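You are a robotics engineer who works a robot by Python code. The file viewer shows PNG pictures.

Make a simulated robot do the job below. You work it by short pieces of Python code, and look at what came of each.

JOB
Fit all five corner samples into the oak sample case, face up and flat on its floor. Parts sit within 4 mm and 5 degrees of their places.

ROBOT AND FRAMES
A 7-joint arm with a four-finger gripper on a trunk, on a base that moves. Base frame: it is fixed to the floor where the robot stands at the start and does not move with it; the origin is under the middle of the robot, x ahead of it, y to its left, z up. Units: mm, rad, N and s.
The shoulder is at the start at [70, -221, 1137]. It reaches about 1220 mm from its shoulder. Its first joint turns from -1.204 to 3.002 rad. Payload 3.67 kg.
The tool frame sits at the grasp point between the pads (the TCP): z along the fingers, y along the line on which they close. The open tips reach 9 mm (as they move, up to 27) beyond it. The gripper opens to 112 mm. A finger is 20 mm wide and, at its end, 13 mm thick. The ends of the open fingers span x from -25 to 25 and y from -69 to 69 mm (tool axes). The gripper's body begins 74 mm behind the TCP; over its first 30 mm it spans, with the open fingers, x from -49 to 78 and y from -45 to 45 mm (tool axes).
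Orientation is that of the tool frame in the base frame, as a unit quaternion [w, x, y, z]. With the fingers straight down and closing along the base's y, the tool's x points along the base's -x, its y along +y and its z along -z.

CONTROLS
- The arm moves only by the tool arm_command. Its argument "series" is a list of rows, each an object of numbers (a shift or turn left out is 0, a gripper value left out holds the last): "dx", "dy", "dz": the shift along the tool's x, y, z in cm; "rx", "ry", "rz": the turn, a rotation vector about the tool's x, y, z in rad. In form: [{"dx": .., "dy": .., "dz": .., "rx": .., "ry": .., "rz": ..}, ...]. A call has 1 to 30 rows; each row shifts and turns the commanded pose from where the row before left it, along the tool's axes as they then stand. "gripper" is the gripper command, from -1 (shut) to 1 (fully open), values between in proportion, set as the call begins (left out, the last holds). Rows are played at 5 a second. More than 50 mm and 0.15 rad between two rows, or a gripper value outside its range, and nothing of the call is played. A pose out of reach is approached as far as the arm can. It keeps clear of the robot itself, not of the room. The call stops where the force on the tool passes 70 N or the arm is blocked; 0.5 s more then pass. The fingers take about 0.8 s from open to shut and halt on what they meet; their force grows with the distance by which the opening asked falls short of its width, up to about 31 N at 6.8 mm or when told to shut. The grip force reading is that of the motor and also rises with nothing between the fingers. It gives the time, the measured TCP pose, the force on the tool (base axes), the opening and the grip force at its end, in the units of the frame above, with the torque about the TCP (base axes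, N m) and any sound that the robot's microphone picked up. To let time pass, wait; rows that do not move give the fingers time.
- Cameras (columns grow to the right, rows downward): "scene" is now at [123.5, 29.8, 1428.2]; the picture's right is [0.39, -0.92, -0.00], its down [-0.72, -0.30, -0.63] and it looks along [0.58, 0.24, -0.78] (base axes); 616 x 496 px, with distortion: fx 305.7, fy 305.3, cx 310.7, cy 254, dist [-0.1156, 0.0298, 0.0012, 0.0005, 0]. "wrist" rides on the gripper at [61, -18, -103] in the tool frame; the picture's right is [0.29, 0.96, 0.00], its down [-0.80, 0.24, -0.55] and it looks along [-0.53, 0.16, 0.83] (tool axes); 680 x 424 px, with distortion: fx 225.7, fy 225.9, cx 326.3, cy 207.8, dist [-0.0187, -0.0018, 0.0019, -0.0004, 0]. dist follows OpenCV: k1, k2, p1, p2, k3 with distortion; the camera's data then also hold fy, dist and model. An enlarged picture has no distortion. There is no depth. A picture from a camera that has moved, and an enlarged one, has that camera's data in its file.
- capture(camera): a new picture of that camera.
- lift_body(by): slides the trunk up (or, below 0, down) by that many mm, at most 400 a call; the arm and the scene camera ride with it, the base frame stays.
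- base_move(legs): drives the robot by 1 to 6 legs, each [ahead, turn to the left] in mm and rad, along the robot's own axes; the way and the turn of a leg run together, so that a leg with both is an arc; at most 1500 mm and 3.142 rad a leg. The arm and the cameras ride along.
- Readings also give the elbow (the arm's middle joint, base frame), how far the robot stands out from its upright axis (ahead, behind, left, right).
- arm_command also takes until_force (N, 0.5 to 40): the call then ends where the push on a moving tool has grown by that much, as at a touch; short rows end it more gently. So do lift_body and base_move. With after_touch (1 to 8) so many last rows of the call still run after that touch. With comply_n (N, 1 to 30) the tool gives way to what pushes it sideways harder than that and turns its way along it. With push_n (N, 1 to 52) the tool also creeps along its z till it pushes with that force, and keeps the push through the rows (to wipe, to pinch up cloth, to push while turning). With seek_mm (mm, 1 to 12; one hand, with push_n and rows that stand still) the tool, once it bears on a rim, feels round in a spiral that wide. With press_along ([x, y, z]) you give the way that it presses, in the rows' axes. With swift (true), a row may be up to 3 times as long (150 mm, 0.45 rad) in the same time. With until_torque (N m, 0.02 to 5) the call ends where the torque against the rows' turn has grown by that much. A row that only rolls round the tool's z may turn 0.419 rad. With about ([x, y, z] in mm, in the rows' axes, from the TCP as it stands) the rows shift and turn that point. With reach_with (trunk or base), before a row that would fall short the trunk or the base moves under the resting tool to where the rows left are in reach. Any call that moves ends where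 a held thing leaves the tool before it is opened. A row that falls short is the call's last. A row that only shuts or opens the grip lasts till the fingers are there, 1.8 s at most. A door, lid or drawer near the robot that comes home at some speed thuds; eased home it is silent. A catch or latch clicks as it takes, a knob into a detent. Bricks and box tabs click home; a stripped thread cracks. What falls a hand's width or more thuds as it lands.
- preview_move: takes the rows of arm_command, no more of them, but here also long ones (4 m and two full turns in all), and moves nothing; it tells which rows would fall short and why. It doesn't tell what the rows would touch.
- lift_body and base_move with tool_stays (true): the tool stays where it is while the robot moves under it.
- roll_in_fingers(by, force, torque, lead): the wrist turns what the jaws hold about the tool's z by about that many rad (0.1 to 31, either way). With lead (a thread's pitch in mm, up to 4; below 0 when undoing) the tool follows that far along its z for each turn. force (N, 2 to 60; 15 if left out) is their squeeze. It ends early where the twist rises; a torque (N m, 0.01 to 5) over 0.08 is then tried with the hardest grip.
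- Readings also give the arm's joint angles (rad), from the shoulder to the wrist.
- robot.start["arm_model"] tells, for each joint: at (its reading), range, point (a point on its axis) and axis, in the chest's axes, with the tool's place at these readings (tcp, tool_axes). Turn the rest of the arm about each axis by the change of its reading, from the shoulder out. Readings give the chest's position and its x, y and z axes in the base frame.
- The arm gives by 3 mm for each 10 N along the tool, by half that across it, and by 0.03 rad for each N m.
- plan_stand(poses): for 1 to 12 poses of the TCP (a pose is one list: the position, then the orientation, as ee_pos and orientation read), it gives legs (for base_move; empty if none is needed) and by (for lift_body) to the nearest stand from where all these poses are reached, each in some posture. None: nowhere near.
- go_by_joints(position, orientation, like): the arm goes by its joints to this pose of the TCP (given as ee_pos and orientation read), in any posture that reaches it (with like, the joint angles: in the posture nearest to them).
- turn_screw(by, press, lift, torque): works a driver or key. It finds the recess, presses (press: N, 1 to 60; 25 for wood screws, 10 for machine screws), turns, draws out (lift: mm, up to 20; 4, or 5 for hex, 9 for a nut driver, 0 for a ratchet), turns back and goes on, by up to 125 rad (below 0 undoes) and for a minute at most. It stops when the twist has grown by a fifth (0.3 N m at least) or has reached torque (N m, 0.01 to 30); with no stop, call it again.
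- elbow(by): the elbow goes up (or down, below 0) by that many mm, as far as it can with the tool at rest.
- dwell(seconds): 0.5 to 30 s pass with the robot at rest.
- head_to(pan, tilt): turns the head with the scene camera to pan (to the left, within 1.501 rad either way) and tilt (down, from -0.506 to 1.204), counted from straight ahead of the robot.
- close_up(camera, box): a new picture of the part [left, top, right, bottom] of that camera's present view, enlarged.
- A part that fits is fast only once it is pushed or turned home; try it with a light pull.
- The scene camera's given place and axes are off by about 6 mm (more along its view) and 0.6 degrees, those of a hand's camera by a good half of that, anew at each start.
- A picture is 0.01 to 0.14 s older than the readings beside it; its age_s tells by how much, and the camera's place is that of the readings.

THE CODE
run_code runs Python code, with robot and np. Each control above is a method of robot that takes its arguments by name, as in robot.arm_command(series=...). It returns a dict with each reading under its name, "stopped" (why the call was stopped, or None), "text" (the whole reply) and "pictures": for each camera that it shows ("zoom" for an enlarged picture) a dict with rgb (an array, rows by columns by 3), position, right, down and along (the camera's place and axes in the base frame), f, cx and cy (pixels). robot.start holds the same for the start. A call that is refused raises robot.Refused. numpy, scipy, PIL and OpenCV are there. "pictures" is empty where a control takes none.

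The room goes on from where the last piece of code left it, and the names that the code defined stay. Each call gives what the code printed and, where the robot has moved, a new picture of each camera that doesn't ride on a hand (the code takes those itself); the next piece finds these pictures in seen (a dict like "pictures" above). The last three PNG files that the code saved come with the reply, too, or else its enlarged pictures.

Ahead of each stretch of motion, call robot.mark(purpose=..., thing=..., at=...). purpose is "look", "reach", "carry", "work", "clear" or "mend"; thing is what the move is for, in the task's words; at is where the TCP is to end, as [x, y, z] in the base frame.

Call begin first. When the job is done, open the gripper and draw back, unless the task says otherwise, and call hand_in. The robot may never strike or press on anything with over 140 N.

Request:
begin()

```text
The code runs in /workdir/runs/start0.
time: 0.0
ee_pos: [442.3, -377.3, 1044.5]
orientation: [0.0, 0.0, 1.0, 0.001]
ft_force: [-0.8, 0.9, -0.5]
torque: [0.02, 0.01, 0.01]
opening: 111.7
finger_force: 0.1
joint angles: [2.199, 1.491, 1.265, 2.419, 1.847, 1.745, -2.197]
elbow: [138.2, -736.4, 1174.1]
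trunk travel left (down, up): [-585.0, 255.0]
robot x, y, heading: [-0.4, -1.1, -0.0]
stands out: [502.0, 280.0, 300.0, 821.0]
chest position: [0.6, -1.6, 1137.0]
chest axes: [[1.0, 0.0, -0.0001], [0.0, 1.0, 0.0006], [0.0001, -0.0006, 1.0]]
head pan, tilt: [0.396, 0.894]
at 0 s; pictures: scene
```

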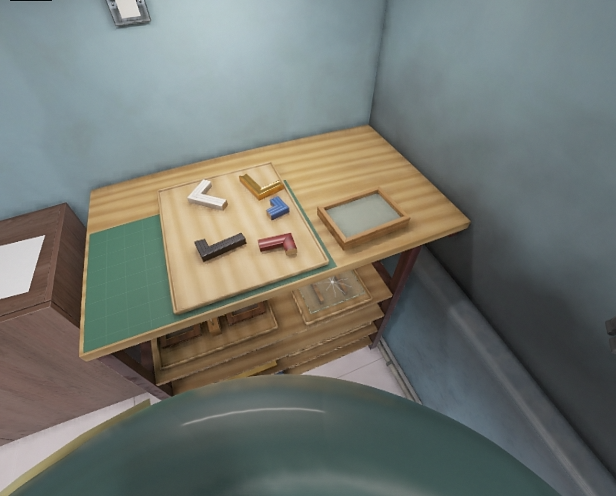

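```python
print(robot.start.keys())
for k,v in robot.start.items():
    if k!='pictures': print(k, v)
p=robot.start['pictures']
for k in p:
    print(k,{a:b for a,b in p[k].items() if a!='rgb'})
z1=robot.close_up(camera='scene',box=[170,150,320,280])
z2=robot.close_up(camera='scene',box=[300,165,425,265])
w=robot.capture(camera='wrist')
print(z1['text']); print(w['text'])
from PIL import Image
Image.fromarray(z1['pictures']['zoom']['rgb']).save('z1.png')
Image.fromarray(z2['pictures']['zoom']['rgb']).save('z2.png')
Image.fromarray(w['pictures']['wrist']['rgb']).save('w.png')
```

```text
dict_keys(['stopped', 'text', 'time', 'ee_pos', 'orientation', 'ft_force', 'torque', 'opening', 'finger_force', 'joint angles', 'elbow', 'trunk travel left (down, up)', 'robot x, y, heading', 'stands out', 'chest position', 'chest axes', 'head pan, tilt', 'pictures', 'arm_model'])
stopped None
text time: 0.0
ee_pos: [442.3, -377.3, 1044.5]
orientation: [0.0, 0.0, 1.0, 0.001]
ft_force: [-0.8, 0.9, -0.5]
torque: [0.02, 0.01, 0.01]
opening: 111.7
finger_force: 0.1
joint angles: [2.199, 1.491, 1.265, 2.419, 1.847, 1.745, -2.197]
elbow: [138.2, -736.4, 1174.1]
trunk travel left (down, up): [-585.0, 255.0]
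robot x, y, heading: [-0.4, -1.1, -0.0]
stands out: [502.0, 280.0, 300.0, 821.0]
chest position: [0.6, -1.6, 1137.0]
chest axes: [[1.0, 0.0, -0.0001], [0.0, 1.0, 0.0006], [0.0001, -0.0006, 1.0]]
head pan, tilt: [0.396, 0.894]
time 0.0
ee_pos [442.3, -377.3, 1044.5]
orientation [0.0, 0.0, 1.0, 0.001]
ft_force [-0.8, 0.9, -0.5]
torque [0.02, 0.01, 0.01]
opening 111.7
finger_force 0.1
joint angles [2.199, 1.491, 1.265, 2.419, 1.847, 1.745, -2.197]
elbow [138.2, -736.4, 1174.1]
trunk travel left (down, up) [-585.0, 255.0]
robot x, y, heading [-0.4, -1.1, -0.0]
stands out [502.0, 280.0, 300.0, 821.0]
chest position [0.6, -1.6, 1137.0]
chest axes [[1.0, 0.0, -0.0001], [0.0, 1.0, 0.0006], [0.0001, -0.0006, 1.0]]
head pan, tilt [0.396, 0.894]
arm_model {'at': [2.19964, 1.49086, 1.26571, 2.41903, 1.84691, 1.7455, -2.19702], 'range': [[-1.15192, 2.96706], [-0.40143, 2.56563], [-2.56563, 2.56563], [0.03491, 2.51327], [-2.86234, 2.86234], [-2.00713, 2.00713], [-3.00197, 3.00197]], 'point': [[69.9, -135.4, 0.2], [69.9, -220.7, 0.2], [79.9, -376.2, 7.7], [138.0, -736.3, 36.5], [254.1, -635.7, 73.0], [442.4, -375.2, 129.7], [442.4, -375.2, 74.7]], 'axis': [[0.0, -1.0, 0.0006], [0.5883, -0.0005, -0.8087], [0.0645, -0.9968, 0.0476], [-0.3189, 0.0246, 0.9475], [0.577, 0.7981, 0.1735], [-0.8104, 0.5859, -0.0003], [0.0001, -0.0004, -1.0]], 'slides': [False, False, False, False, False, False, False], 'tcp': [442.5, -375.3, -91.8], 'tool_axes': [[-1.0, -0.0003, -0.0001], [-0.0003, 1.0, -0.0004], [0.0001, -0.0004, -1.0]]}
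scene {'position': array([ 123.5,   29.8, 1428.2]), 'right': array([ 3.857e-01, -9.226e-01, -6.000e-04]), 'down': array([-0.7193, -0.3003, -0.6265]), 'along': array([ 0.5778,  0.2421, -0.7794]), 'f': 305.7, 'cx': 310.7, 'cy': 254.0, 'fy': 305.3, 'dist': array([-0.1156,  0.0298,  0.0012,  0.0005,  0.    ]), 'model': 'radial', 'age_s': 0.113}
wrist {'position': array([ 381. , -394.8, 1149. ]), 'right': array([-0.2876,  0.9577,  0.0019]), 'down': array([0.797 , 0.2382, 0.555 ]), 'along': array([ 0.5311,  0.1611, -0.8318]), 'f': 225.7, 'cx': 326.3, 'cy': 207.8, 'fy': 225.9, 'dist': array([-0.0187, -0.0018,  0.0019, -0.0004,  0.    ]), 'model': 'radial', 'age_s': 0.101}
3.71 times; it has an f, cx and cy of its own
taken
at 0 s; pictures: z1.png, z2.png, w.png
```

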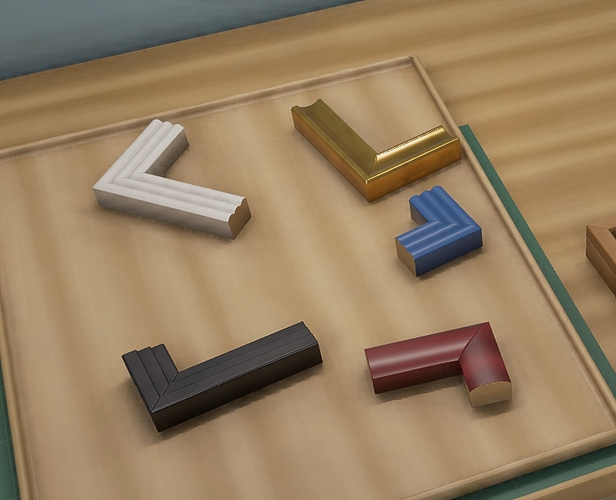

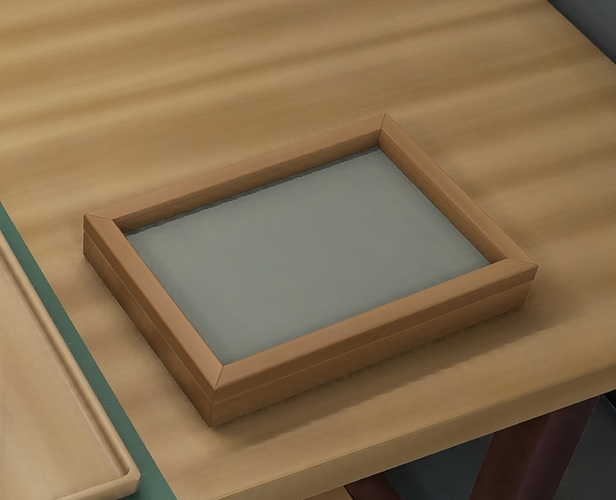

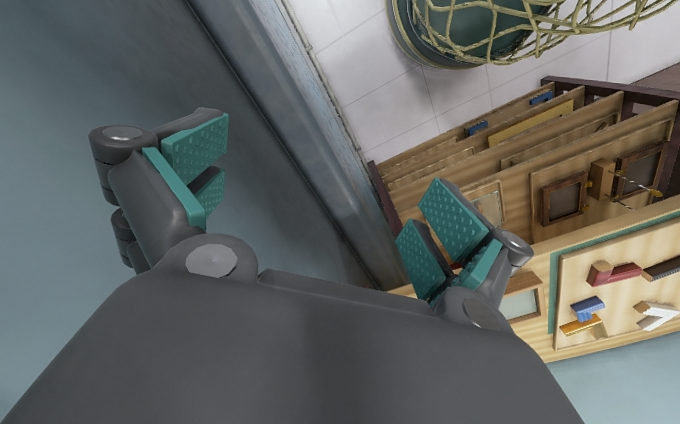

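```python
import cv2, pickle
def cu(cam,box,name=None,scale=1):
    r=robot.close_up(camera=cam,box=box)
    p=r['pictures']['zoom']
    if name:
        im=Image.fromarray(p['rgb'])
        if scale!=1: im=im.resize((int(im.width*scale),int(im.height*scale)),Image.LANCZOS)
        im.save(name)
    print(name,r['text'],p['rgb'].shape,{a:b for a,b in p.items() if a!='rgb'})
    return p
S0=robot.start['pictures']['scene']; W0=w['pictures']['wrist']
ZA=z1['pictures']['zoom']; ZC=z2['pictures']['zoom']
zw=cu('scene',[175,170,240,222],'a.png',1.5)
zg=cu('scene',[232,165,297,228],'b.png',1.5)
zk=cu('wrist',[490,250,680,370],'c.png',1.5)
```

```text
a.png 8.93 times; it has an f, cx and cy of its own (500, 616, 3) {'position': array([ 123.5,   29.8, 1428.2]), 'right': array([ 3.857e-01, -9.226e-01, -6.000e-04]), 'down': array([-0.7193, -0.3003, -0.6265]), 'along': array([ 0.5778,  0.2421, -0.7794]), 'f': 2730.6, 'cx': 1252.5, 'cy': 783.3, 'age_s': 0.113}
b.png 7.72 times; it has an f, cx and cy of its own (500, 616, 3) {'position': array([ 123.5,   29.8, 1428.2]), 'right': array([ 3.857e-01, -9.226e-01, -6.000e-04]), 'down': array([-0.7193, -0.3003, -0.6265]), 'along': array([ 0.5778,  0.2421, -0.7794]), 'f': 2360.9, 'cx': 670.8, 'cy': 701.5, 'age_s': 0.113}
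c.png 3.06 times; it has an f, cx and cy of its own (423, 680, 3) {'position': array([ 381. , -394.8, 1149. ]), 'right': array([-0.2876,  0.9577,  0.0019]), 'down': array([0.797 , 0.2382, 0.555 ]), 'along': array([ 0.5311,  0.1611, -0.8318]), 'f': 689.7, 'cx': -506.3, 'cy': -122.1, 'age_s': 0.101}
at 0 s; pictures: a.png, b.png, c.png
```

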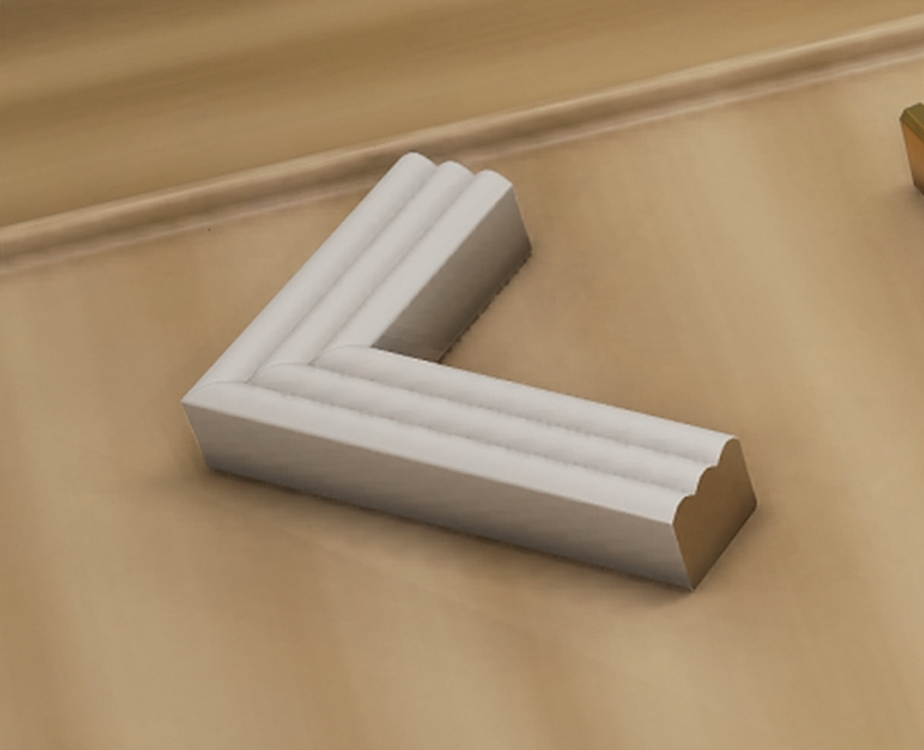

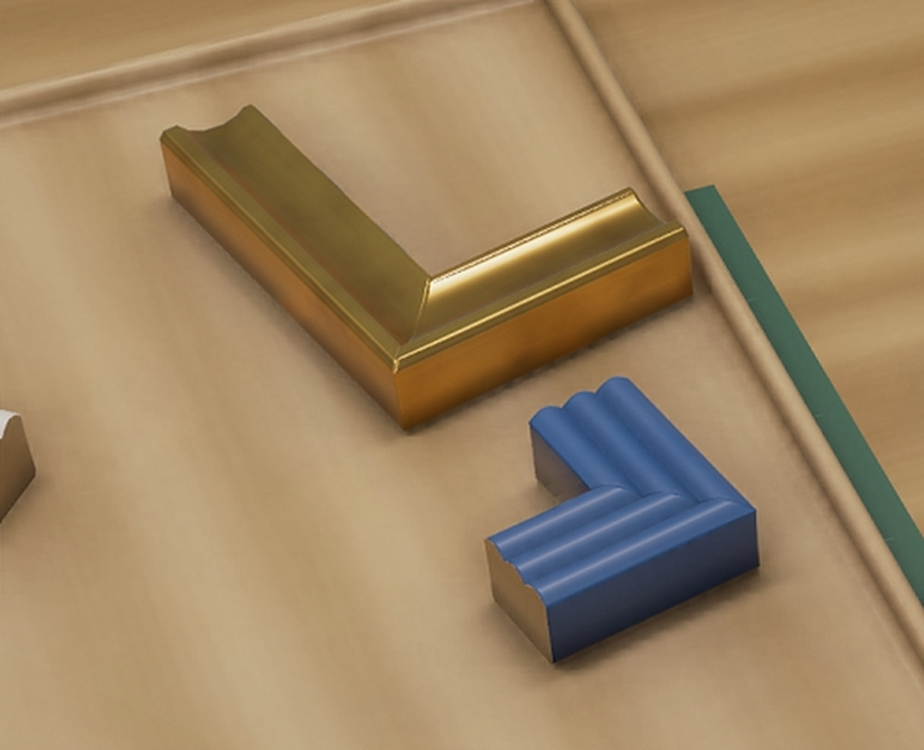

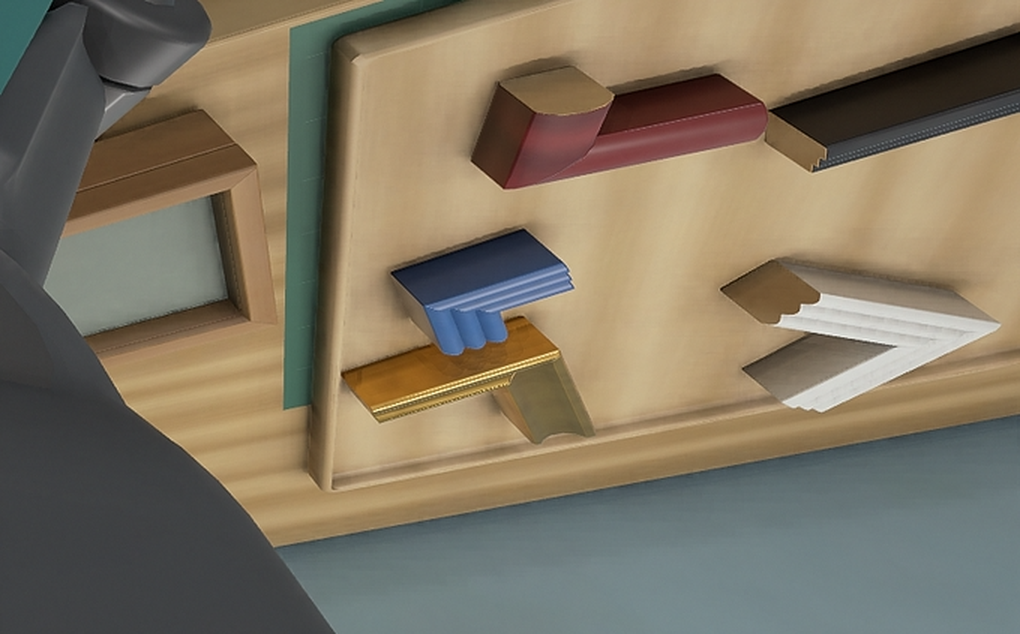

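```python
zb=cu('scene',[188,220,253,272],'a.png',1.5)
zr=cu('scene',[248,218,308,266],'b.png',1.5)
zc=cu('scene',[312,178,415,258],'c.png',2)
```

```text
a.png 9.15 times; it has an f, cx and cy of its own (500, 616, 3) {'position': array([ 123.5,   29.8, 1428.2]), 'right': array([ 3.857e-01, -9.226e-01, -6.000e-04]), 'down': array([-0.7193, -0.3003, -0.6265]), 'along': array([ 0.5778,  0.2421, -0.7794]), 'f': 2798.1, 'cx': 1146.6, 'cy': 325.8, 'age_s': 0.113}
b.png 10.19 times; it has an f, cx and cy of its own (500, 616, 3) {'position': array([ 123.5,   29.8, 1428.2]), 'right': array([ 3.857e-01, -9.226e-01, -6.000e-04]), 'down': array([-0.7193, -0.3003, -0.6265]), 'along': array([ 0.5778,  0.2421, -0.7794]), 'f': 3114.2, 'cx': 643.2, 'cy': 373.4, 'age_s': 0.113}
c.png 5.86 times; it has an f, cx and cy of its own (500, 616, 3) {'position': array([ 123.5,   29.8, 1428.2]), 'right': array([ 3.857e-01, -9.226e-01, -6.000e-04]), 'down': array([-0.7193, -0.3003, -0.6265]), 'along': array([ 0.5778,  0.2421, -0.7794]), 'f': 1790.8, 'cx': -7.6, 'cy': 466.2, 'age_s': 0.113}
at 0 s; pictures: a.png, b.png, c.png
```

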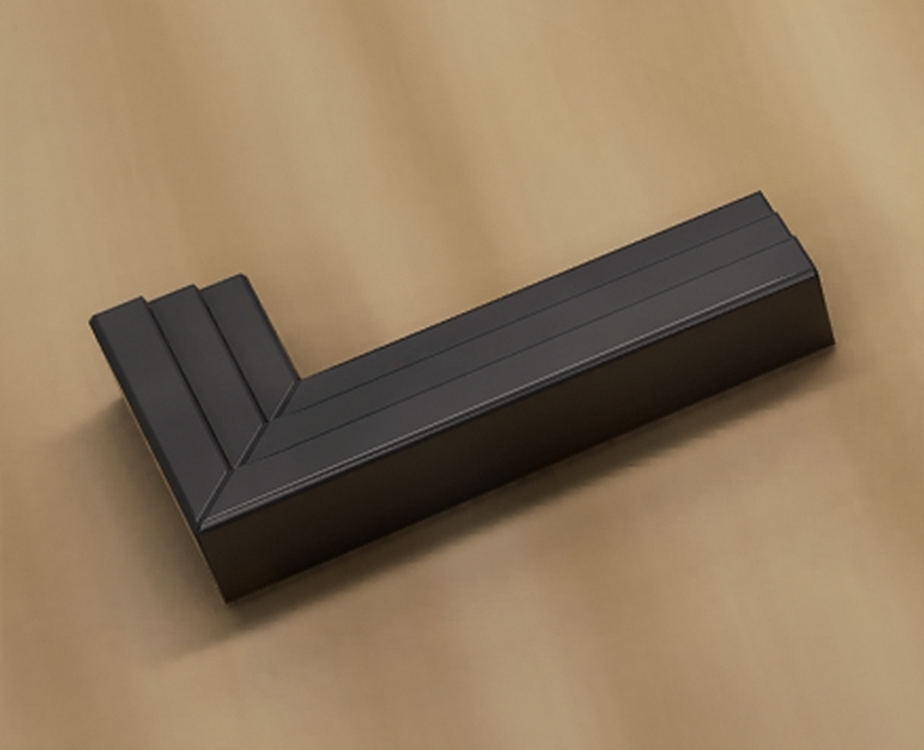

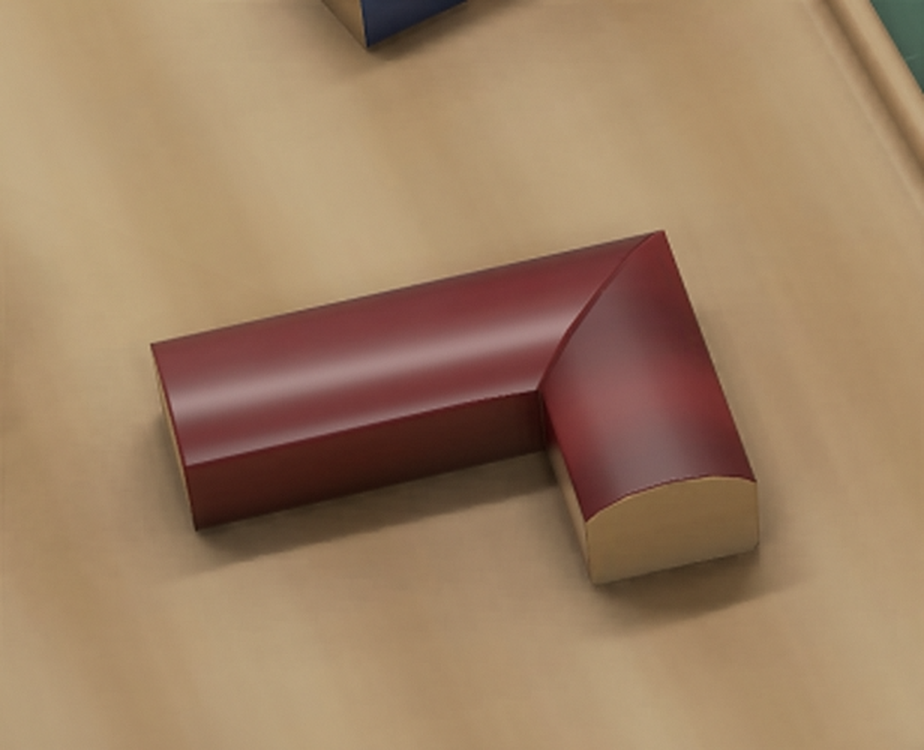

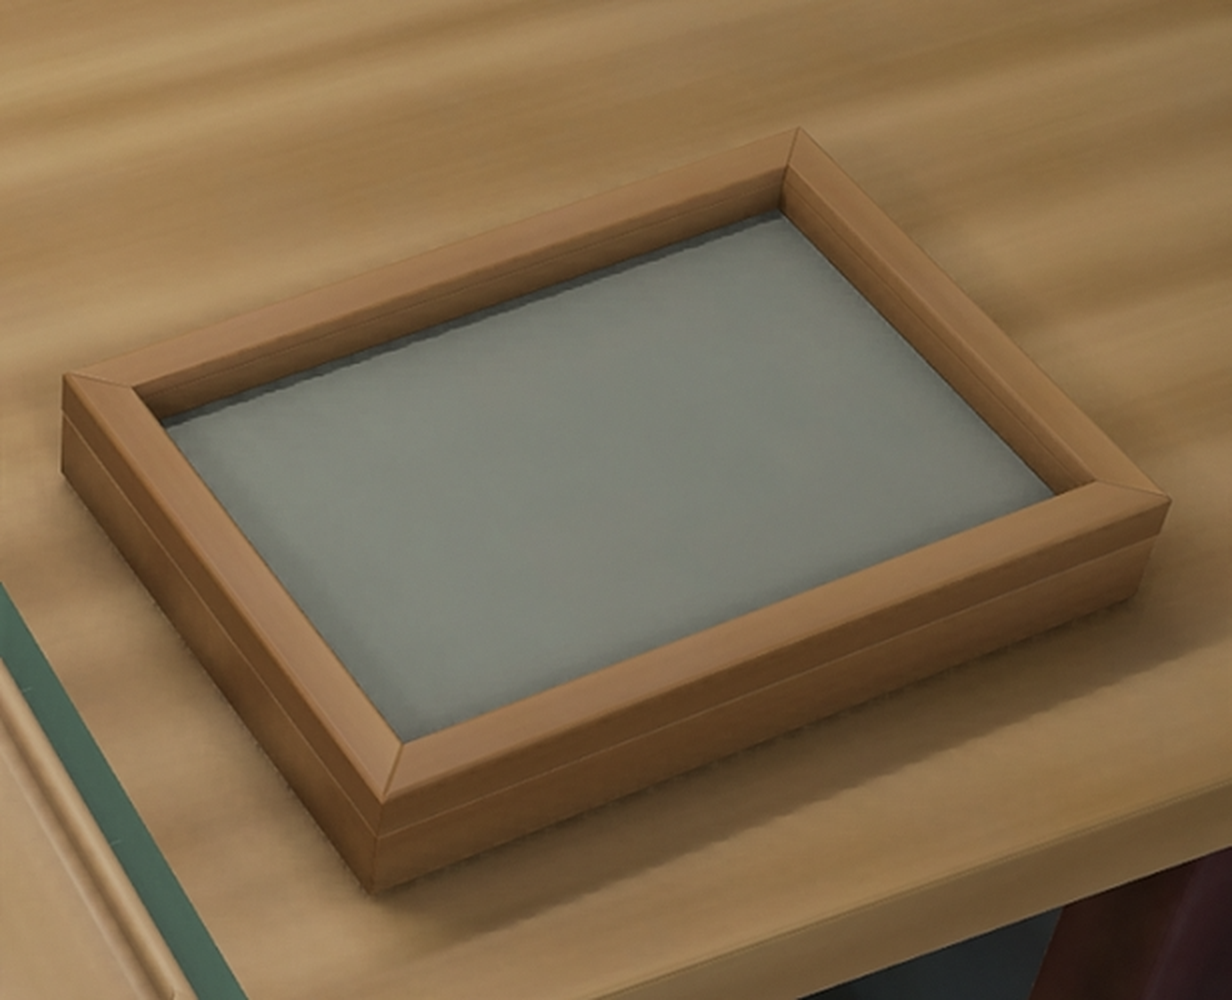

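```python
def ray(p,u,v,s=1):
    u=(u+0.5)/s-0.5; v=(v+0.5)/s-0.5
    x=(u-p['cx'])/p['f']; y=(v-p['cy'])/p.get('fy',p['f'])
    if 'dist' in p:
        K=np.array([[p['f'],0,p['cx']],[0,p['fy'],p['cy']],[0,0,1]])
        x,y=cv2.undistortPoints(np.array([[[u,v]]],float),K,np.array(p['dist']))[0,0]
    d=p['along']+x*p['right']+y*p['down']
    return np.array(p['position'],float), d/np.linalg.norm(d)
def tri(*rs):
    A=np.zeros((3,3));b=np.zeros(3)
    for o,d in rs:
        M=np.eye(3)-np.outer(d,d);A+=M;b+=M@o
    X=np.linalg.solve(A,b)
    return X,[round(float(np.linalg.norm(np.cross(X-o,d))),1) for o,d in rs]
def onz(r,z):
    o,d=r; return o+d*(z-o[2])/d[2]
np.set_printoptions(precision=1,suppress=True,linewidth=160)
M=[('red1',zr,1.5,(195,529),(720,73)),('red2',zr,1.5,(594,584),(573,66)),('red3',zr,1.5,(758,546),(499,81)),
('blue1',zg,1.5,(555,661),(524,229)),('blue2',zg,1.5,(759,566),(391,271)),('gold1',zg,1.5,(408,430),(524,316)),('gold2',zg,1.5,(692,294),(342,374)),
('w1',zw,1.5,(693,589),(778,258)),('w2',zw,1.5,(757,503),(721,289)),('w3',zw,1.5,(532,249),(742,369)),('wtop',zw,1.5,(182,402),(1000,324)),
('c_top',zc,2,(385,800),(258,165)),('c_bot',zc,2,(372,893),(201,110)),('c_in',zc,2,(402,743),(230,190)),('c_far',zc,2,(63,374),(276,323)),('c_farin',zc,2,(133,388),(250,321))]
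for n,p,s,a,b in M:
    print(n,*tri(ray(p,*a,s),ray(zk,*b,1.5)))
```

```text
red1 [525.7 336.1 830. ] [1.4, 1.4]
red2 [541.4 270.6 829.1] [1.5, 1.5]
red3 [558.7 249.  828.9] [1.1, 1.1]
blue1 [637.7 361.5 829.5] [1.1, 1.1]
blue2 [686.4 330.8 828.7] [0.8, 0.8]
gold1 [696.1 433.  830.5] [1.2, 1.2]
gold2 [772.6 390.6 829.5] [1.2, 1.2]
w1 [617.9 508.9 830.7] [1.0, 1.0]
w2 [647.2 511.8 829.8] [1.2, 1.2]
w3 [701.5 606.5 829.9] [1.5, 1.5]
wtop [611.6 628.1 849. ] [2.1, 2.1]
c_top [615.3 143.8 855.4] [1.0, 1.0]
c_bot [616.3 144.2 823.6] [1.3, 1.3]
c_in [632.6 145.7 855.3] [1.3, 1.3]
c_far [713.9 256.8 853.7] [1.2, 1.2]
c_farin [714.4 239.3 855.2] [1.3, 1.3]
at 0 s; pictures: none, as the robot has not moved
```

```python
ZT=829.5
def P(p,uv,z,s=1.5): return onz(ray(p,*uv,s),z)
def hgt(p,uv,xy,s=1.5):
    o,d=ray(p,*uv,s); t=np.dot(np.array(xy[:2])-o[:2],d[:2])/np.dot(d[:2],d[:2]); X=o+t*d
    return X[2], np.linalg.norm(X[:2]-xy[:2])
def seg(a,b):
    d=(b-a)[:2]; return round(np.linalg.norm(d),1), round(np.degrees(np.arctan2(d[1],d[0])),1)
# white
a=P(zw,(207,467),ZT);b=P(zw,(693,589),ZT);c=P(zw,(757,503),ZT);d=P(zw,(532,249),ZT)
print('white',a,b,c,d,seg(a,b),seg(b,c),hgt(zw,(182,402),a),hgt(zw,(672,523),b), hgt(zw,(513,187),d))
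u=(b-a)/np.linalg.norm(b-a); v=np.array([-u[1],u[0],0]); print((d-a)@u,(d-a)@v)
# gold
a=P(zg,(408,430),ZT);b=P(zg,(692,294),ZT);c=P(zg,(173,197),ZT)
print('gold',a,b,c,seg(a,b),seg(a,c),hgt(zg,(396,371),a),hgt(zg,(688,235),b),hgt(zg,(160,138),c))
a=P(zg,(759,566),ZT);b=P(zg,(555,661),ZT);c=P(zg,(493,597),ZT);d=P(zg,(537,481),ZT)
print('blue',a,b,c,d,seg(a,b),seg(b,c),hgt(zg,(756,511),a),hgt(zg,(548,605),b))
u=(b-a)/np.linalg.norm(b-a); v=np.array([-u[1],u[0],0]); print((d-a)@u,(d-a)@v)
a=P(zb,(226,602),ZT);b=P(zb,(835,344),ZT)
h=hgt(zb,(200,531),a)
print('black',a,b,seg(a,b),h,hgt(zb,(818,274),b))
c=P(zb,(89,321),h[0]);print(c,seg(a,c))
a=P(zr,(195,529),ZT);b=P(zr,(543,450),ZT);c=P(zr,(594,584),ZT);d=P(zr,(758,546),ZT)
h=hgt(zr,(756,482),d)
e=P(zr,(664,231),h[0]);f=P(zr,(151,344),h[0])
print('red',a,b,c,d,seg(a,b),seg(b,c),seg(c,d),h,e,f,seg(e,f),seg(e,d),seg(f,a))
ZR=855
ci=[P(zc,q,ZR,2) for q in [(402,743),(1096,481),(788,166),(133,388)]]
co=[P(zc,q,ZR,2) for q in [(385,800),(1171,500),(799,127),(63,374)]]
for c in (ci,co):
    print(c,[seg(c[i],c[(i+1)%4]) for i in range(4)])
print('floor',hgt(zc,(780,209),ci[2],2),'table',hgt(zc,(372,893),co[0],2),hgt(zc,(1136,596),co[1],2),hgt(zc,(62,472),co[3],2))
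```

```text
white [609.7 628.3 829.5] [617.6 509.3 829.5] [645.9 511.4 829.5] [699.7 605.9 829.5] (np.float64(119.3), np.float64(-86.2)) (np.float64(28.4), np.float64(4.3)) (np.float64(847.6380209451441), np.float64(0.420034874724516)) (np.float64(848.1882409889932), np.float64(0.14737469078379475)) (np.float64(846.8999859280666), np.float64(0.17716328034437218))
28.411271548470847 88.39113489872025
gold [695.3 433.1 829.5] [770.9 390.2 829.5] [753.5 536.8 829.5] (np.float64(87.0), np.float64(-29.6)) (np.float64(119.0), np.float64(60.7)) (np.float64(848.7763072794671), np.float64(0.4297378443861493)) (np.float64(848.6452125913588), np.float64(0.3057947170815747)) (np.float64(848.6733091474364), np.float64(0.08388113559429881))
blue [684.5 330.2 829.5] [636.3 361.1 829.5] [649.9 385.  829.5] [690.9 394.3 829.5] (np.float64(57.3), np.float64(147.3)) (np.float64(27.5), np.float64(60.2)) (np.float64(847.4629185178995), np.float64(0.27004591335162137)) (np.float64(847.8575855588766), np.float64(0.19759838371850574))
29.222284800717482 -57.399026293141446
black [440.2 452.8 829.5] [535.4 383.1 829.5] (np.float64(118.0), np.float64(-36.2)) (np.float64(849.4213191807704), np.float64(1.0003707005976126)) (np.float64(849.2360049911221), np.float64(0.11918487887485653))
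[474.  500.  849.4] (np.float64(58.1), np.float64(54.4))
red [524.4 335.8 829.5] [562.  290.2 829.5] [539.3 269.9 829.5] [557.  248.4 829.5] (np.float64(59.1), np.float64(-50.5)) (np.float64(30.4), np.float64(-138.1)) (np.float64(27.8), np.float64(-50.6)) (np.float64(845.9753692912702), np.float64(0.25549483877873286)) [601.6 285.4 846. ] [545.6 353.2 846. ] (np.float64(88.0), np.float64(129.5)) (np.float64(57.9), np.float64(-140.3)) (np.float64(27.4), np.float64(-140.6))
[array([631.1, 145.5, 855. ]), array([768.4,  24.8, 855. ]), array([850.2, 118.3, 855. ]), array([712.6, 239.1, 855. ])] [(np.float64(182.9), np.float64(-41.3)), (np.float64(124.3), np.float64(48.8)), (np.float64(183.1), np.float64(138.7)), (np.float64(124.1), np.float64(-131.1))]
[array([614.3, 143.7, 855. ]), array([768.8,   7.8, 855. ]), array([866.1, 119.6, 855. ]), array([710.8, 256. , 855. ])] [(np.float64(205.8), np.float64(-41.3)), (np.float64(148.2), np.float64(49.0)), (np.float64(206.6), np.float64(138.7)), (np.float64(148.0), np.float64(-130.7))]
floor (np.float64(841.4776806468211), np.float64(0.34630520087394556)) table (np.float64(823.9800443850062), np.float64(0.1605837775041426)) (np.float64(823.7435968377711), np.float64(0.15119264492181916)) (np.float64(823.3486305824625), np.float64(0.27363462370885155))
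at 0 s; pictures: none, as the robot has not moved
```

```python
pieces={'white':(4,3,1),'gold':(4,3,-1),'black':(4,2,1),'red':(3,2,1),'blue':(2,2,1)}
D=[(1,0),(0,1),(-1,0),(0,-1)]
def places(L,S,ch):
    out=[]
    for k in range(4):
        dl=D[k]; ds=D[(k+ch)%4]
        for i in range(6):
            for j in range(4):
                cs={(i+dl[0]*t,j+dl[1]*t) for t in range(L)}|{(i+ds[0]*t,j+ds[1]*t) for t in range(S)}
                if all(0<=a<6 and 0<=b<4 for a,b in cs): out.append(((i,j),k,frozenset(cs)))
    return out
PL={n:places(*v) for n,v in pieces.items()}
sols=[]
def rec(names,used,cur):
    if not names: sols.append(dict(cur)); return
    for pl in PL[names[0]]:
        if not (pl[2]&used): rec(names[1:],used|pl[2],cur+[(names[0],pl)])
rec(list(pieces),frozenset(),[])
let={'white':'W','gold':'G','black':'K','red':'R','blue':'B'}
for s in sols:
    g=[['.']*6 for _ in range(4)]
    for n,pl in s.items():
        for a,b in pl[2]: g[b][a]=let[n]
    print('\n'.join(''.join(r) for r in g[::-1]),{n:pl[:2] for n,pl in s.items()},'\n')
for uv in [(80,357),(470,224),(369,125),(91,189),(176,313),(329,263),(271,163),(159,190)]:
    print(uv,onz(ray(S0,*uv),824))
f1=cu('wrist',[70,90,290,300],'a.png',1.5)
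f2=cu('wrist',[370,160,560,350],'b.png',1.5)
```

```text
BBRGGG
WBRRRG
WKKKKG
WWWWKG {'white': ((0, 0), 0), 'gold': ((5, 3), 3), 'black': ((4, 1), 2), 'red': ((2, 2), 0), 'blue': ((1, 3), 2)} 

GKWWWW
GKKKKW
GRRRBW
GGGRBB {'white': ((5, 3), 2), 'gold': ((0, 0), 1), 'black': ((1, 2), 0), 'red': ((3, 1), 2), 'blue': ((4, 0), 0)} 

(80, 357) [125.1 560.9 824. ]
(470, 224) [ 848.1 -159.   824. ]
(369, 125) [1272.3  258.2  824. ]
(91, 189) [547.  997.5 824. ]
(176, 313) [297.8 431.3 824. ]
(329, 263) [562.5 164.6 824. ]
(271, 163) [885.7 495.  824. ]
(159, 190) [627.2 764.3 824. ]
a.png 1.95 times; it has an f, cx and cy of its own (423, 680, 3) {'position': array([ 381. , -394.8, 1149. ]), 'right': array([-0.3,  1. ,  0. ]), 'down': array([0.8, 0.2, 0.6]), 'along': array([ 0.5,  0.2, -0.8]), 'f': 439.5, 'cx': 634.5, 'cy': 239.6, 'age_s': 0.101}
b.png 2.16 times; it has an f, cx and cy of its own (423, 680, 3) {'position': array([ 381. , -394.8, 1149. ]), 'right': array([-0.3,  1. ,  0. ]), 'down': array([0.8, 0.2, 0.6]), 'along': array([ 0.5,  0.2, -0.8]), 'f': 488.5, 'cx': 31.2, 'cy': 107.2, 'age_s': 0.101}
at 0 s; pictures: a.png, b.png
```

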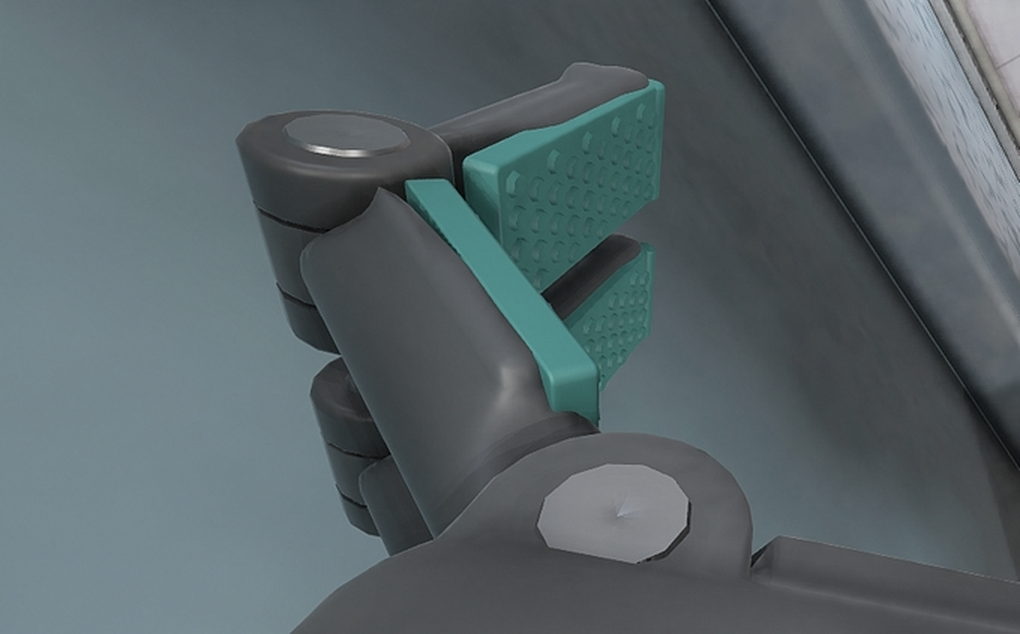

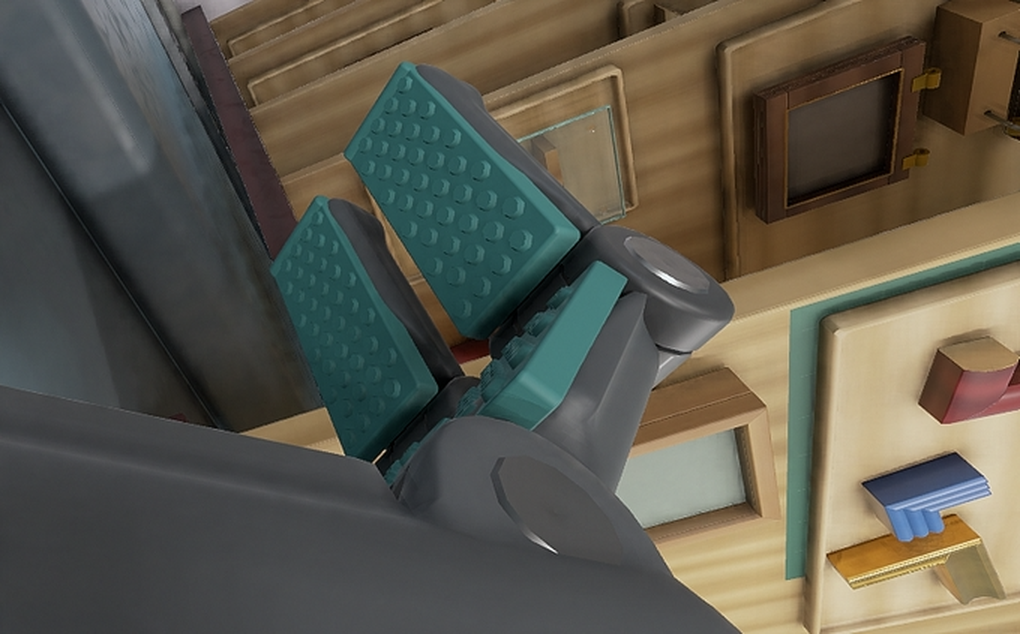

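```python
from scipy.spatial.transform import Rotation as Rot
np.set_printoptions(precision=2,suppress=True,linewidth=160)
def Rq(q): return Rot.from_quat([q[1],q[2],q[3],q[0]]).as_matrix()
def qR(R):
    q=Rot.from_matrix(R).as_quat(); return [float(q[3]),float(q[0]),float(q[1]),float(q[2])]
def Ryaw(deg):
    a=np.radians(deg); x=np.array([np.cos(a),np.sin(a),0]); z=np.array([0,0,-1.]); return np.c_[x,np.cross(z,x),z]
R0=Rq(robot.start['orientation']); p0=np.array(robot.start['ee_pos'])
def padpt(p,uv,y,s=1.5):
    o,d=ray(p,*uv,s); o=R0.T@(o-p0); d=R0.T@d; return o+d*(y-o[1])/d[1]
for uv in [(658,83),(657,199),(500,168),(650,246),(650,335)]: print('L',padpt(f1,uv,-56))
for uv in [(402,63),(345,153),(562,240),(466,332),(318,197),(271,270)]: print('R',padpt(f2,uv,56))
uv_=lambda X:(round((X[0]+X[1])/2**.5),round((X[1]-X[0])/2**.5))
for uv in [(383,340),(420,398)]: print('floor/wall scene',uv_(onz(ray(S0,*uv),0)))
for uv in [(290,10),(365,160)]: print('floor/wall wrist',uv_(onz(ray(W0,*uv),0)))
poses=[]
for (x,y,yaw) in [(688,362,147),(688,362,327),(560,320,129),(560,320,309),(745,500,240),(745,500,60),(628,560,94),(628,560,274),(500,425,144),(740,130,139),(740,130,229),(740,130,319)]:
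    pose=[x,y,865]+qR(Ryaw(yaw)); poses.append(pose)
    r=robot.plan_stand(poses=[pose]); print(x,y,yaw,r['text'])
print(robot.plan_stand(poses=poses))
Image.fromarray(S0['rgb']).resize((1232,992),Image.LANCZOS).save('a.png')
zt=cu('scene',[262,172,327,237],'b.png',1.5)
```

```text
L [ 27.13 -56.     7.44]
L [  6.26 -56.     9.81]
L [ 27.38 -56.   -36.69]
L [ -2.15 -56.     7.5 ]
L [-23.72 -56.    10.  ]
R [25.96 56.    7.8 ]
R [ 6.9  56.    7.93]
R [ 25.87  56.   -38.58]
R [  8.21  56.   -37.02]
R [-3.42 56.    7.77]
R [-23.11  56.     8.12]
floor/wall scene (530, -625)
floor/wall scene (221, -639)
floor/wall wrist (-220, -594)
floor/wall wrist (493, -581)
688 362 147 legs: [[75.0, 0.0]]
by: 0.0
688 362 327 legs: [[75.0, 0.0]]
by: 0.0
560 320 129 legs: []
by: 0.0
560 320 309 legs: []
by: 0.0
745 500 240 legs: [[0.0, 1.107], [167.7, 0.0], [0.0, -0.845]]
by: 0.0
745 500 60 legs: [[0.0, 1.107], [167.7, 0.0], [0.0, -0.845]]
by: 0.0
628 560 94 legs: [[0.0, 1.107], [167.7, 0.0], [0.0, -1.107]]
by: 0.0
628 560 274 legs: [[0.0, 1.107], [167.7, 0.0], [0.0, -1.107]]
by: 0.0
500 425 144 legs: []
by: 0.0
740 130 139 legs: []
by: 0.0
740 130 229 legs: []
by: 0.0
740 130 319 legs: []
by: 0.0
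{'stopped': None, 'text': 'legs: [[0.0, 1.107], [167.7, 0.0], [0.0, -1.107]]\nby: 0.0', 'legs': [[0.0, 1.107], [167.7, 0.0], [0.0, -1.107]], 'by': 0.0, 'pictures': {}}
b.png 7.57 times; it has an f, cx and cy of its own (500, 616, 3) {'position': array([ 123.5,   29.8, 1428.2]), 'right': array([ 0.39, -0.92, -0.  ]), 'down': array([-0.72, -0.3 , -0.63]), 'along': array([ 0.58,  0.24, -0.78]), 'f': 2314.7, 'cx': 432.3, 'cy': 629.7, 'age_s': 0.113}
at 0 s; pictures: scene, a.png, b.png
```

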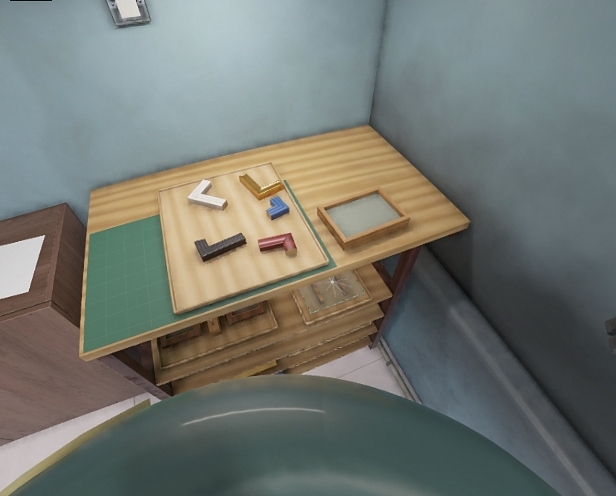

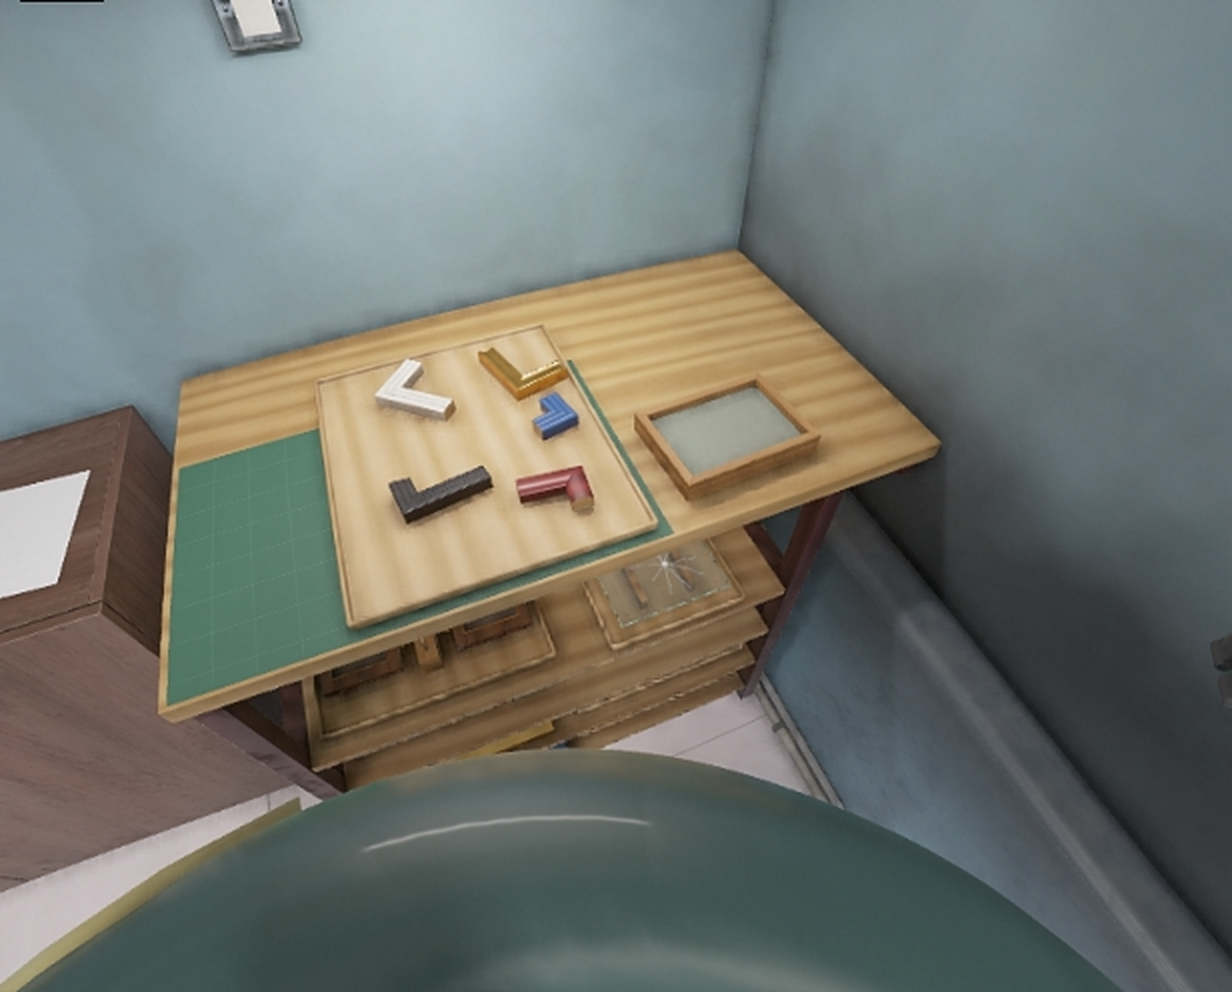

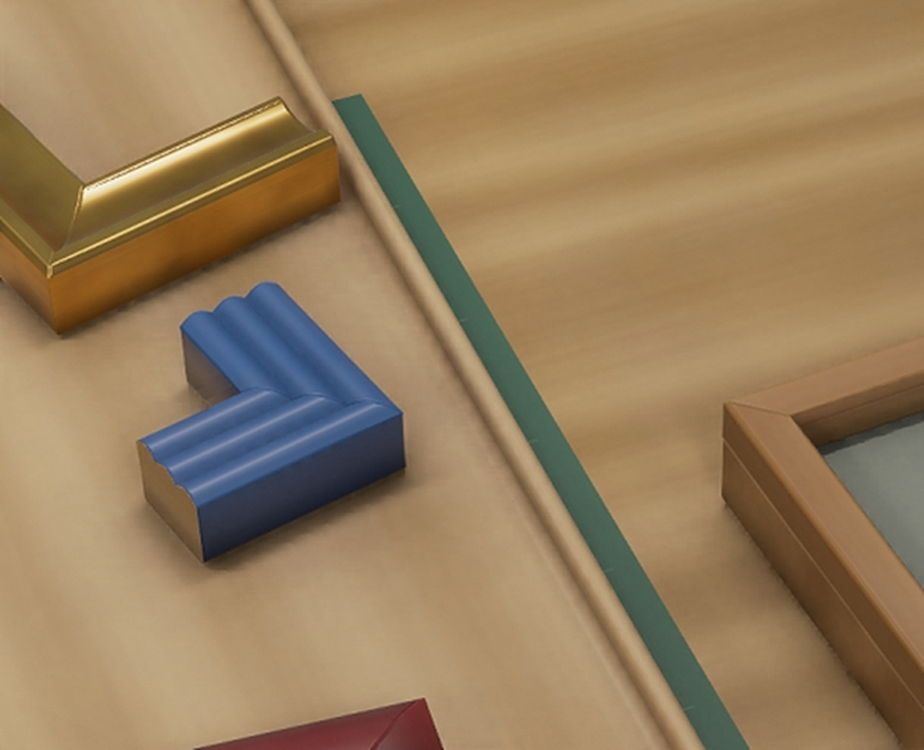

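```python
def plane(p,a,b,s=1):
    o,d1=ray(p,*a,s); _,d2=ray(p,*b,s); n=np.cross(d1,d2); n/=np.linalg.norm(n); return n,n@o
def line2(pa,pb):
    out=[]
    for u in (0,400):
        A=np.array([pa[0],pb[0],[2**-.5,2**-.5,0]]); X=np.linalg.solve(A,[pa[1],pb[1],u]); out.append((uv_(X),round(X[2])))
    return out
print('ledge back',line2(plane(S0,(935,590),(1225,922),2),plane(W0,(197,2),(338,262))))
print('ledge front',line2(plane(S0,(835,548),(1125,985),2),plane(W0,(262,2),(362,205))))
for uv in [(388,2),(380,60),(373,118)]:
    o,d=ray(S0,*uv)
    for U in (1085,1110):
        t=(U-(o[0]+o[1])/2**.5)/((d[0]+d[1])/2**.5); X=o+t*d; print(uv,U,uv_(X),round(X[2]))
am=robot.start['arm_model']
AX=np.array(am['axis']);PT=np.array(am['point']);Q0=np.array(am['at']);RG=np.array(am['range'])
def fk(q):
    R=np.eye(3);t=np.zeros(3);pts=[]
    for i in range(7):
        pts.append(R@PT[i]+t)
        Ri=Rot.from_rotvec(AX[i]/np.linalg.norm(AX[i])*(q[i]-Q0[i])).as_matrix()
        t=R@(PT[i]-Ri@PT[i])+t; R=R@Ri
    return R@np.array(am['tcp'])+t, R@np.array(am['tool_axes']).T, pts
from scipy.optimize import least_squares
def ik(pos,Rt,base=(0,0,0),zc_=1137,qref=None,wt=0.3,ez=None):
    Rb=Rot.from_euler('z',base[2]).as_matrix(); ob=np.array([base[0],base[1],zc_])
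    pc=Rb.T@(np.array(pos)-ob); Rc=Rb.T@Rt
    qref=Q0 if qref is None else np.array(qref)
    def f(q):
        p,R,pts=fk(q)
        r=[p-pc,300*Rot.from_matrix(R@Rc.T).as_rotvec(),wt*(q-qref)]
        if ez is not None: r.append([0.1*(pts[3][2]+zc_-ez)])
        return np.concatenate(r)
    s=least_squares(f,np.clip(qref,RG[:,0]+1e-3,RG[:,1]-1e-3),bounds=(RG[:,0],RG[:,1]))
    p,R,pts=fk(s.x); e=Rb@pts[3]+ob
    return s.x,e,np.linalg.norm(s.fun[:6])
for base in [(0,0,0),(0,0,.4),(0,0,.785)]:
    print(base)
    for pos,yaw in [((688,362,865),147),((751,504,865),240),((740,130,865),139),((740,130,865),229),((790,70,865),229)]:
        q,e,err=ik(pos,Ryaw(yaw),base); print(pos,yaw,q,uv_(e),round(e[2]),round(err,1))
a=cu('wrist',[150,0,400,280],'a.png',1.5)
```

```text
ledge back [((0, -732), 613), ((400, -821), 476)]
ledge front [((0, -619), 557), ((400, -631), 569)]
(388, 2) 1085 (1085, -725) 1240
(388, 2) 1110 (1110, -742) 1235
(380, 60) 1085 (1085, -726) 1068
(380, 60) 1110 (1110, -743) 1059
(373, 118) 1085 (1085, -733) 850
(373, 118) 1110 (1110, -750) 835
(0, 0, 0)
(688, 362, 865) 147 [ 1.7  -0.18  1.3   1.26  1.78  1.34 -1.17] (339, -471) 1191 0.0
(751, 504, 865) 240 [ 1.49 -0.4   1.57  0.82  1.49  1.46 -2.96] (388, -365) 1102 42.8
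(740, 130, 865) 139 [ 1.71  0.24  1.28  1.57  1.71  1.32 -1.13] (191, -629) 1201 0.0
(740, 130, 865) 229 [ 1.68  0.25  1.33  1.58  1.68  1.36 -2.69] (189, -632) 1185 0.0
(790, 70, 865) 229 [ 1.68  0.32  1.32  1.51  1.69  1.36 -2.83] (158, -652) 1182 0.0
(0, 0, 0.4)
(688, 362, 865) 147 [ 1.72  0.33  1.26  1.56  1.72  1.31 -0.97] (395, -542) 1203 0.0
(751, 504, 865) 240 [ 1.63  0.03  1.33  1.02  1.75  1.4  -2.82] (472, -406) 1162 0.0
(740, 130, 865) 139 [ 1.77  0.76  1.21  1.84  1.65  1.32 -0.98] (225, -687) 1204 0.0
(740, 130, 865) 229 [ 1.75  0.76  1.24  1.84  1.64  1.34 -2.55] (223, -689) 1196 0.0
(790, 70, 865) 229 [ 1.76  0.85  1.22  1.78  1.65  1.34 -2.7 ] (183, -708) 1193 0.0
(0, 0, 0.785)
(688, 362, 865) 147 [ 1.78  0.84  1.19  1.81  1.66  1.32 -0.84] (438, -584) 1203 0.0
(751, 504, 865) 240 [ 1.69  0.58  1.27  1.37  1.72  1.36 -2.64] (523, -475) 1181 0.0
(740, 130, 865) 139 [ 1.9   1.3   1.09  2.04  1.57  1.38 -0.92] (236, -713) 1176 0.0
(740, 130, 865) 229 [ 1.9   1.3   1.09  2.04  1.57  1.38 -2.49] (235, -714) 1176 0.0
(790, 70, 865) 229 [ 1.93  1.4   1.07  1.98  1.57  1.41 -2.66] (186, -728) 1163 0.0
a.png 1.46 times; it has an f, cx and cy of its own (423, 680, 3) {'position': array([ 381. , -394.8, 1149. ]), 'right': array([-0.29,  0.96,  0.  ]), 'down': array([0.8 , 0.24, 0.56]), 'along': array([ 0.53,  0.16, -0.83]), 'f': 330.6, 'cx': 418.5, 'cy': 316.7, 'age_s': 0.101}
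at 0 s; pictures: a.png
```

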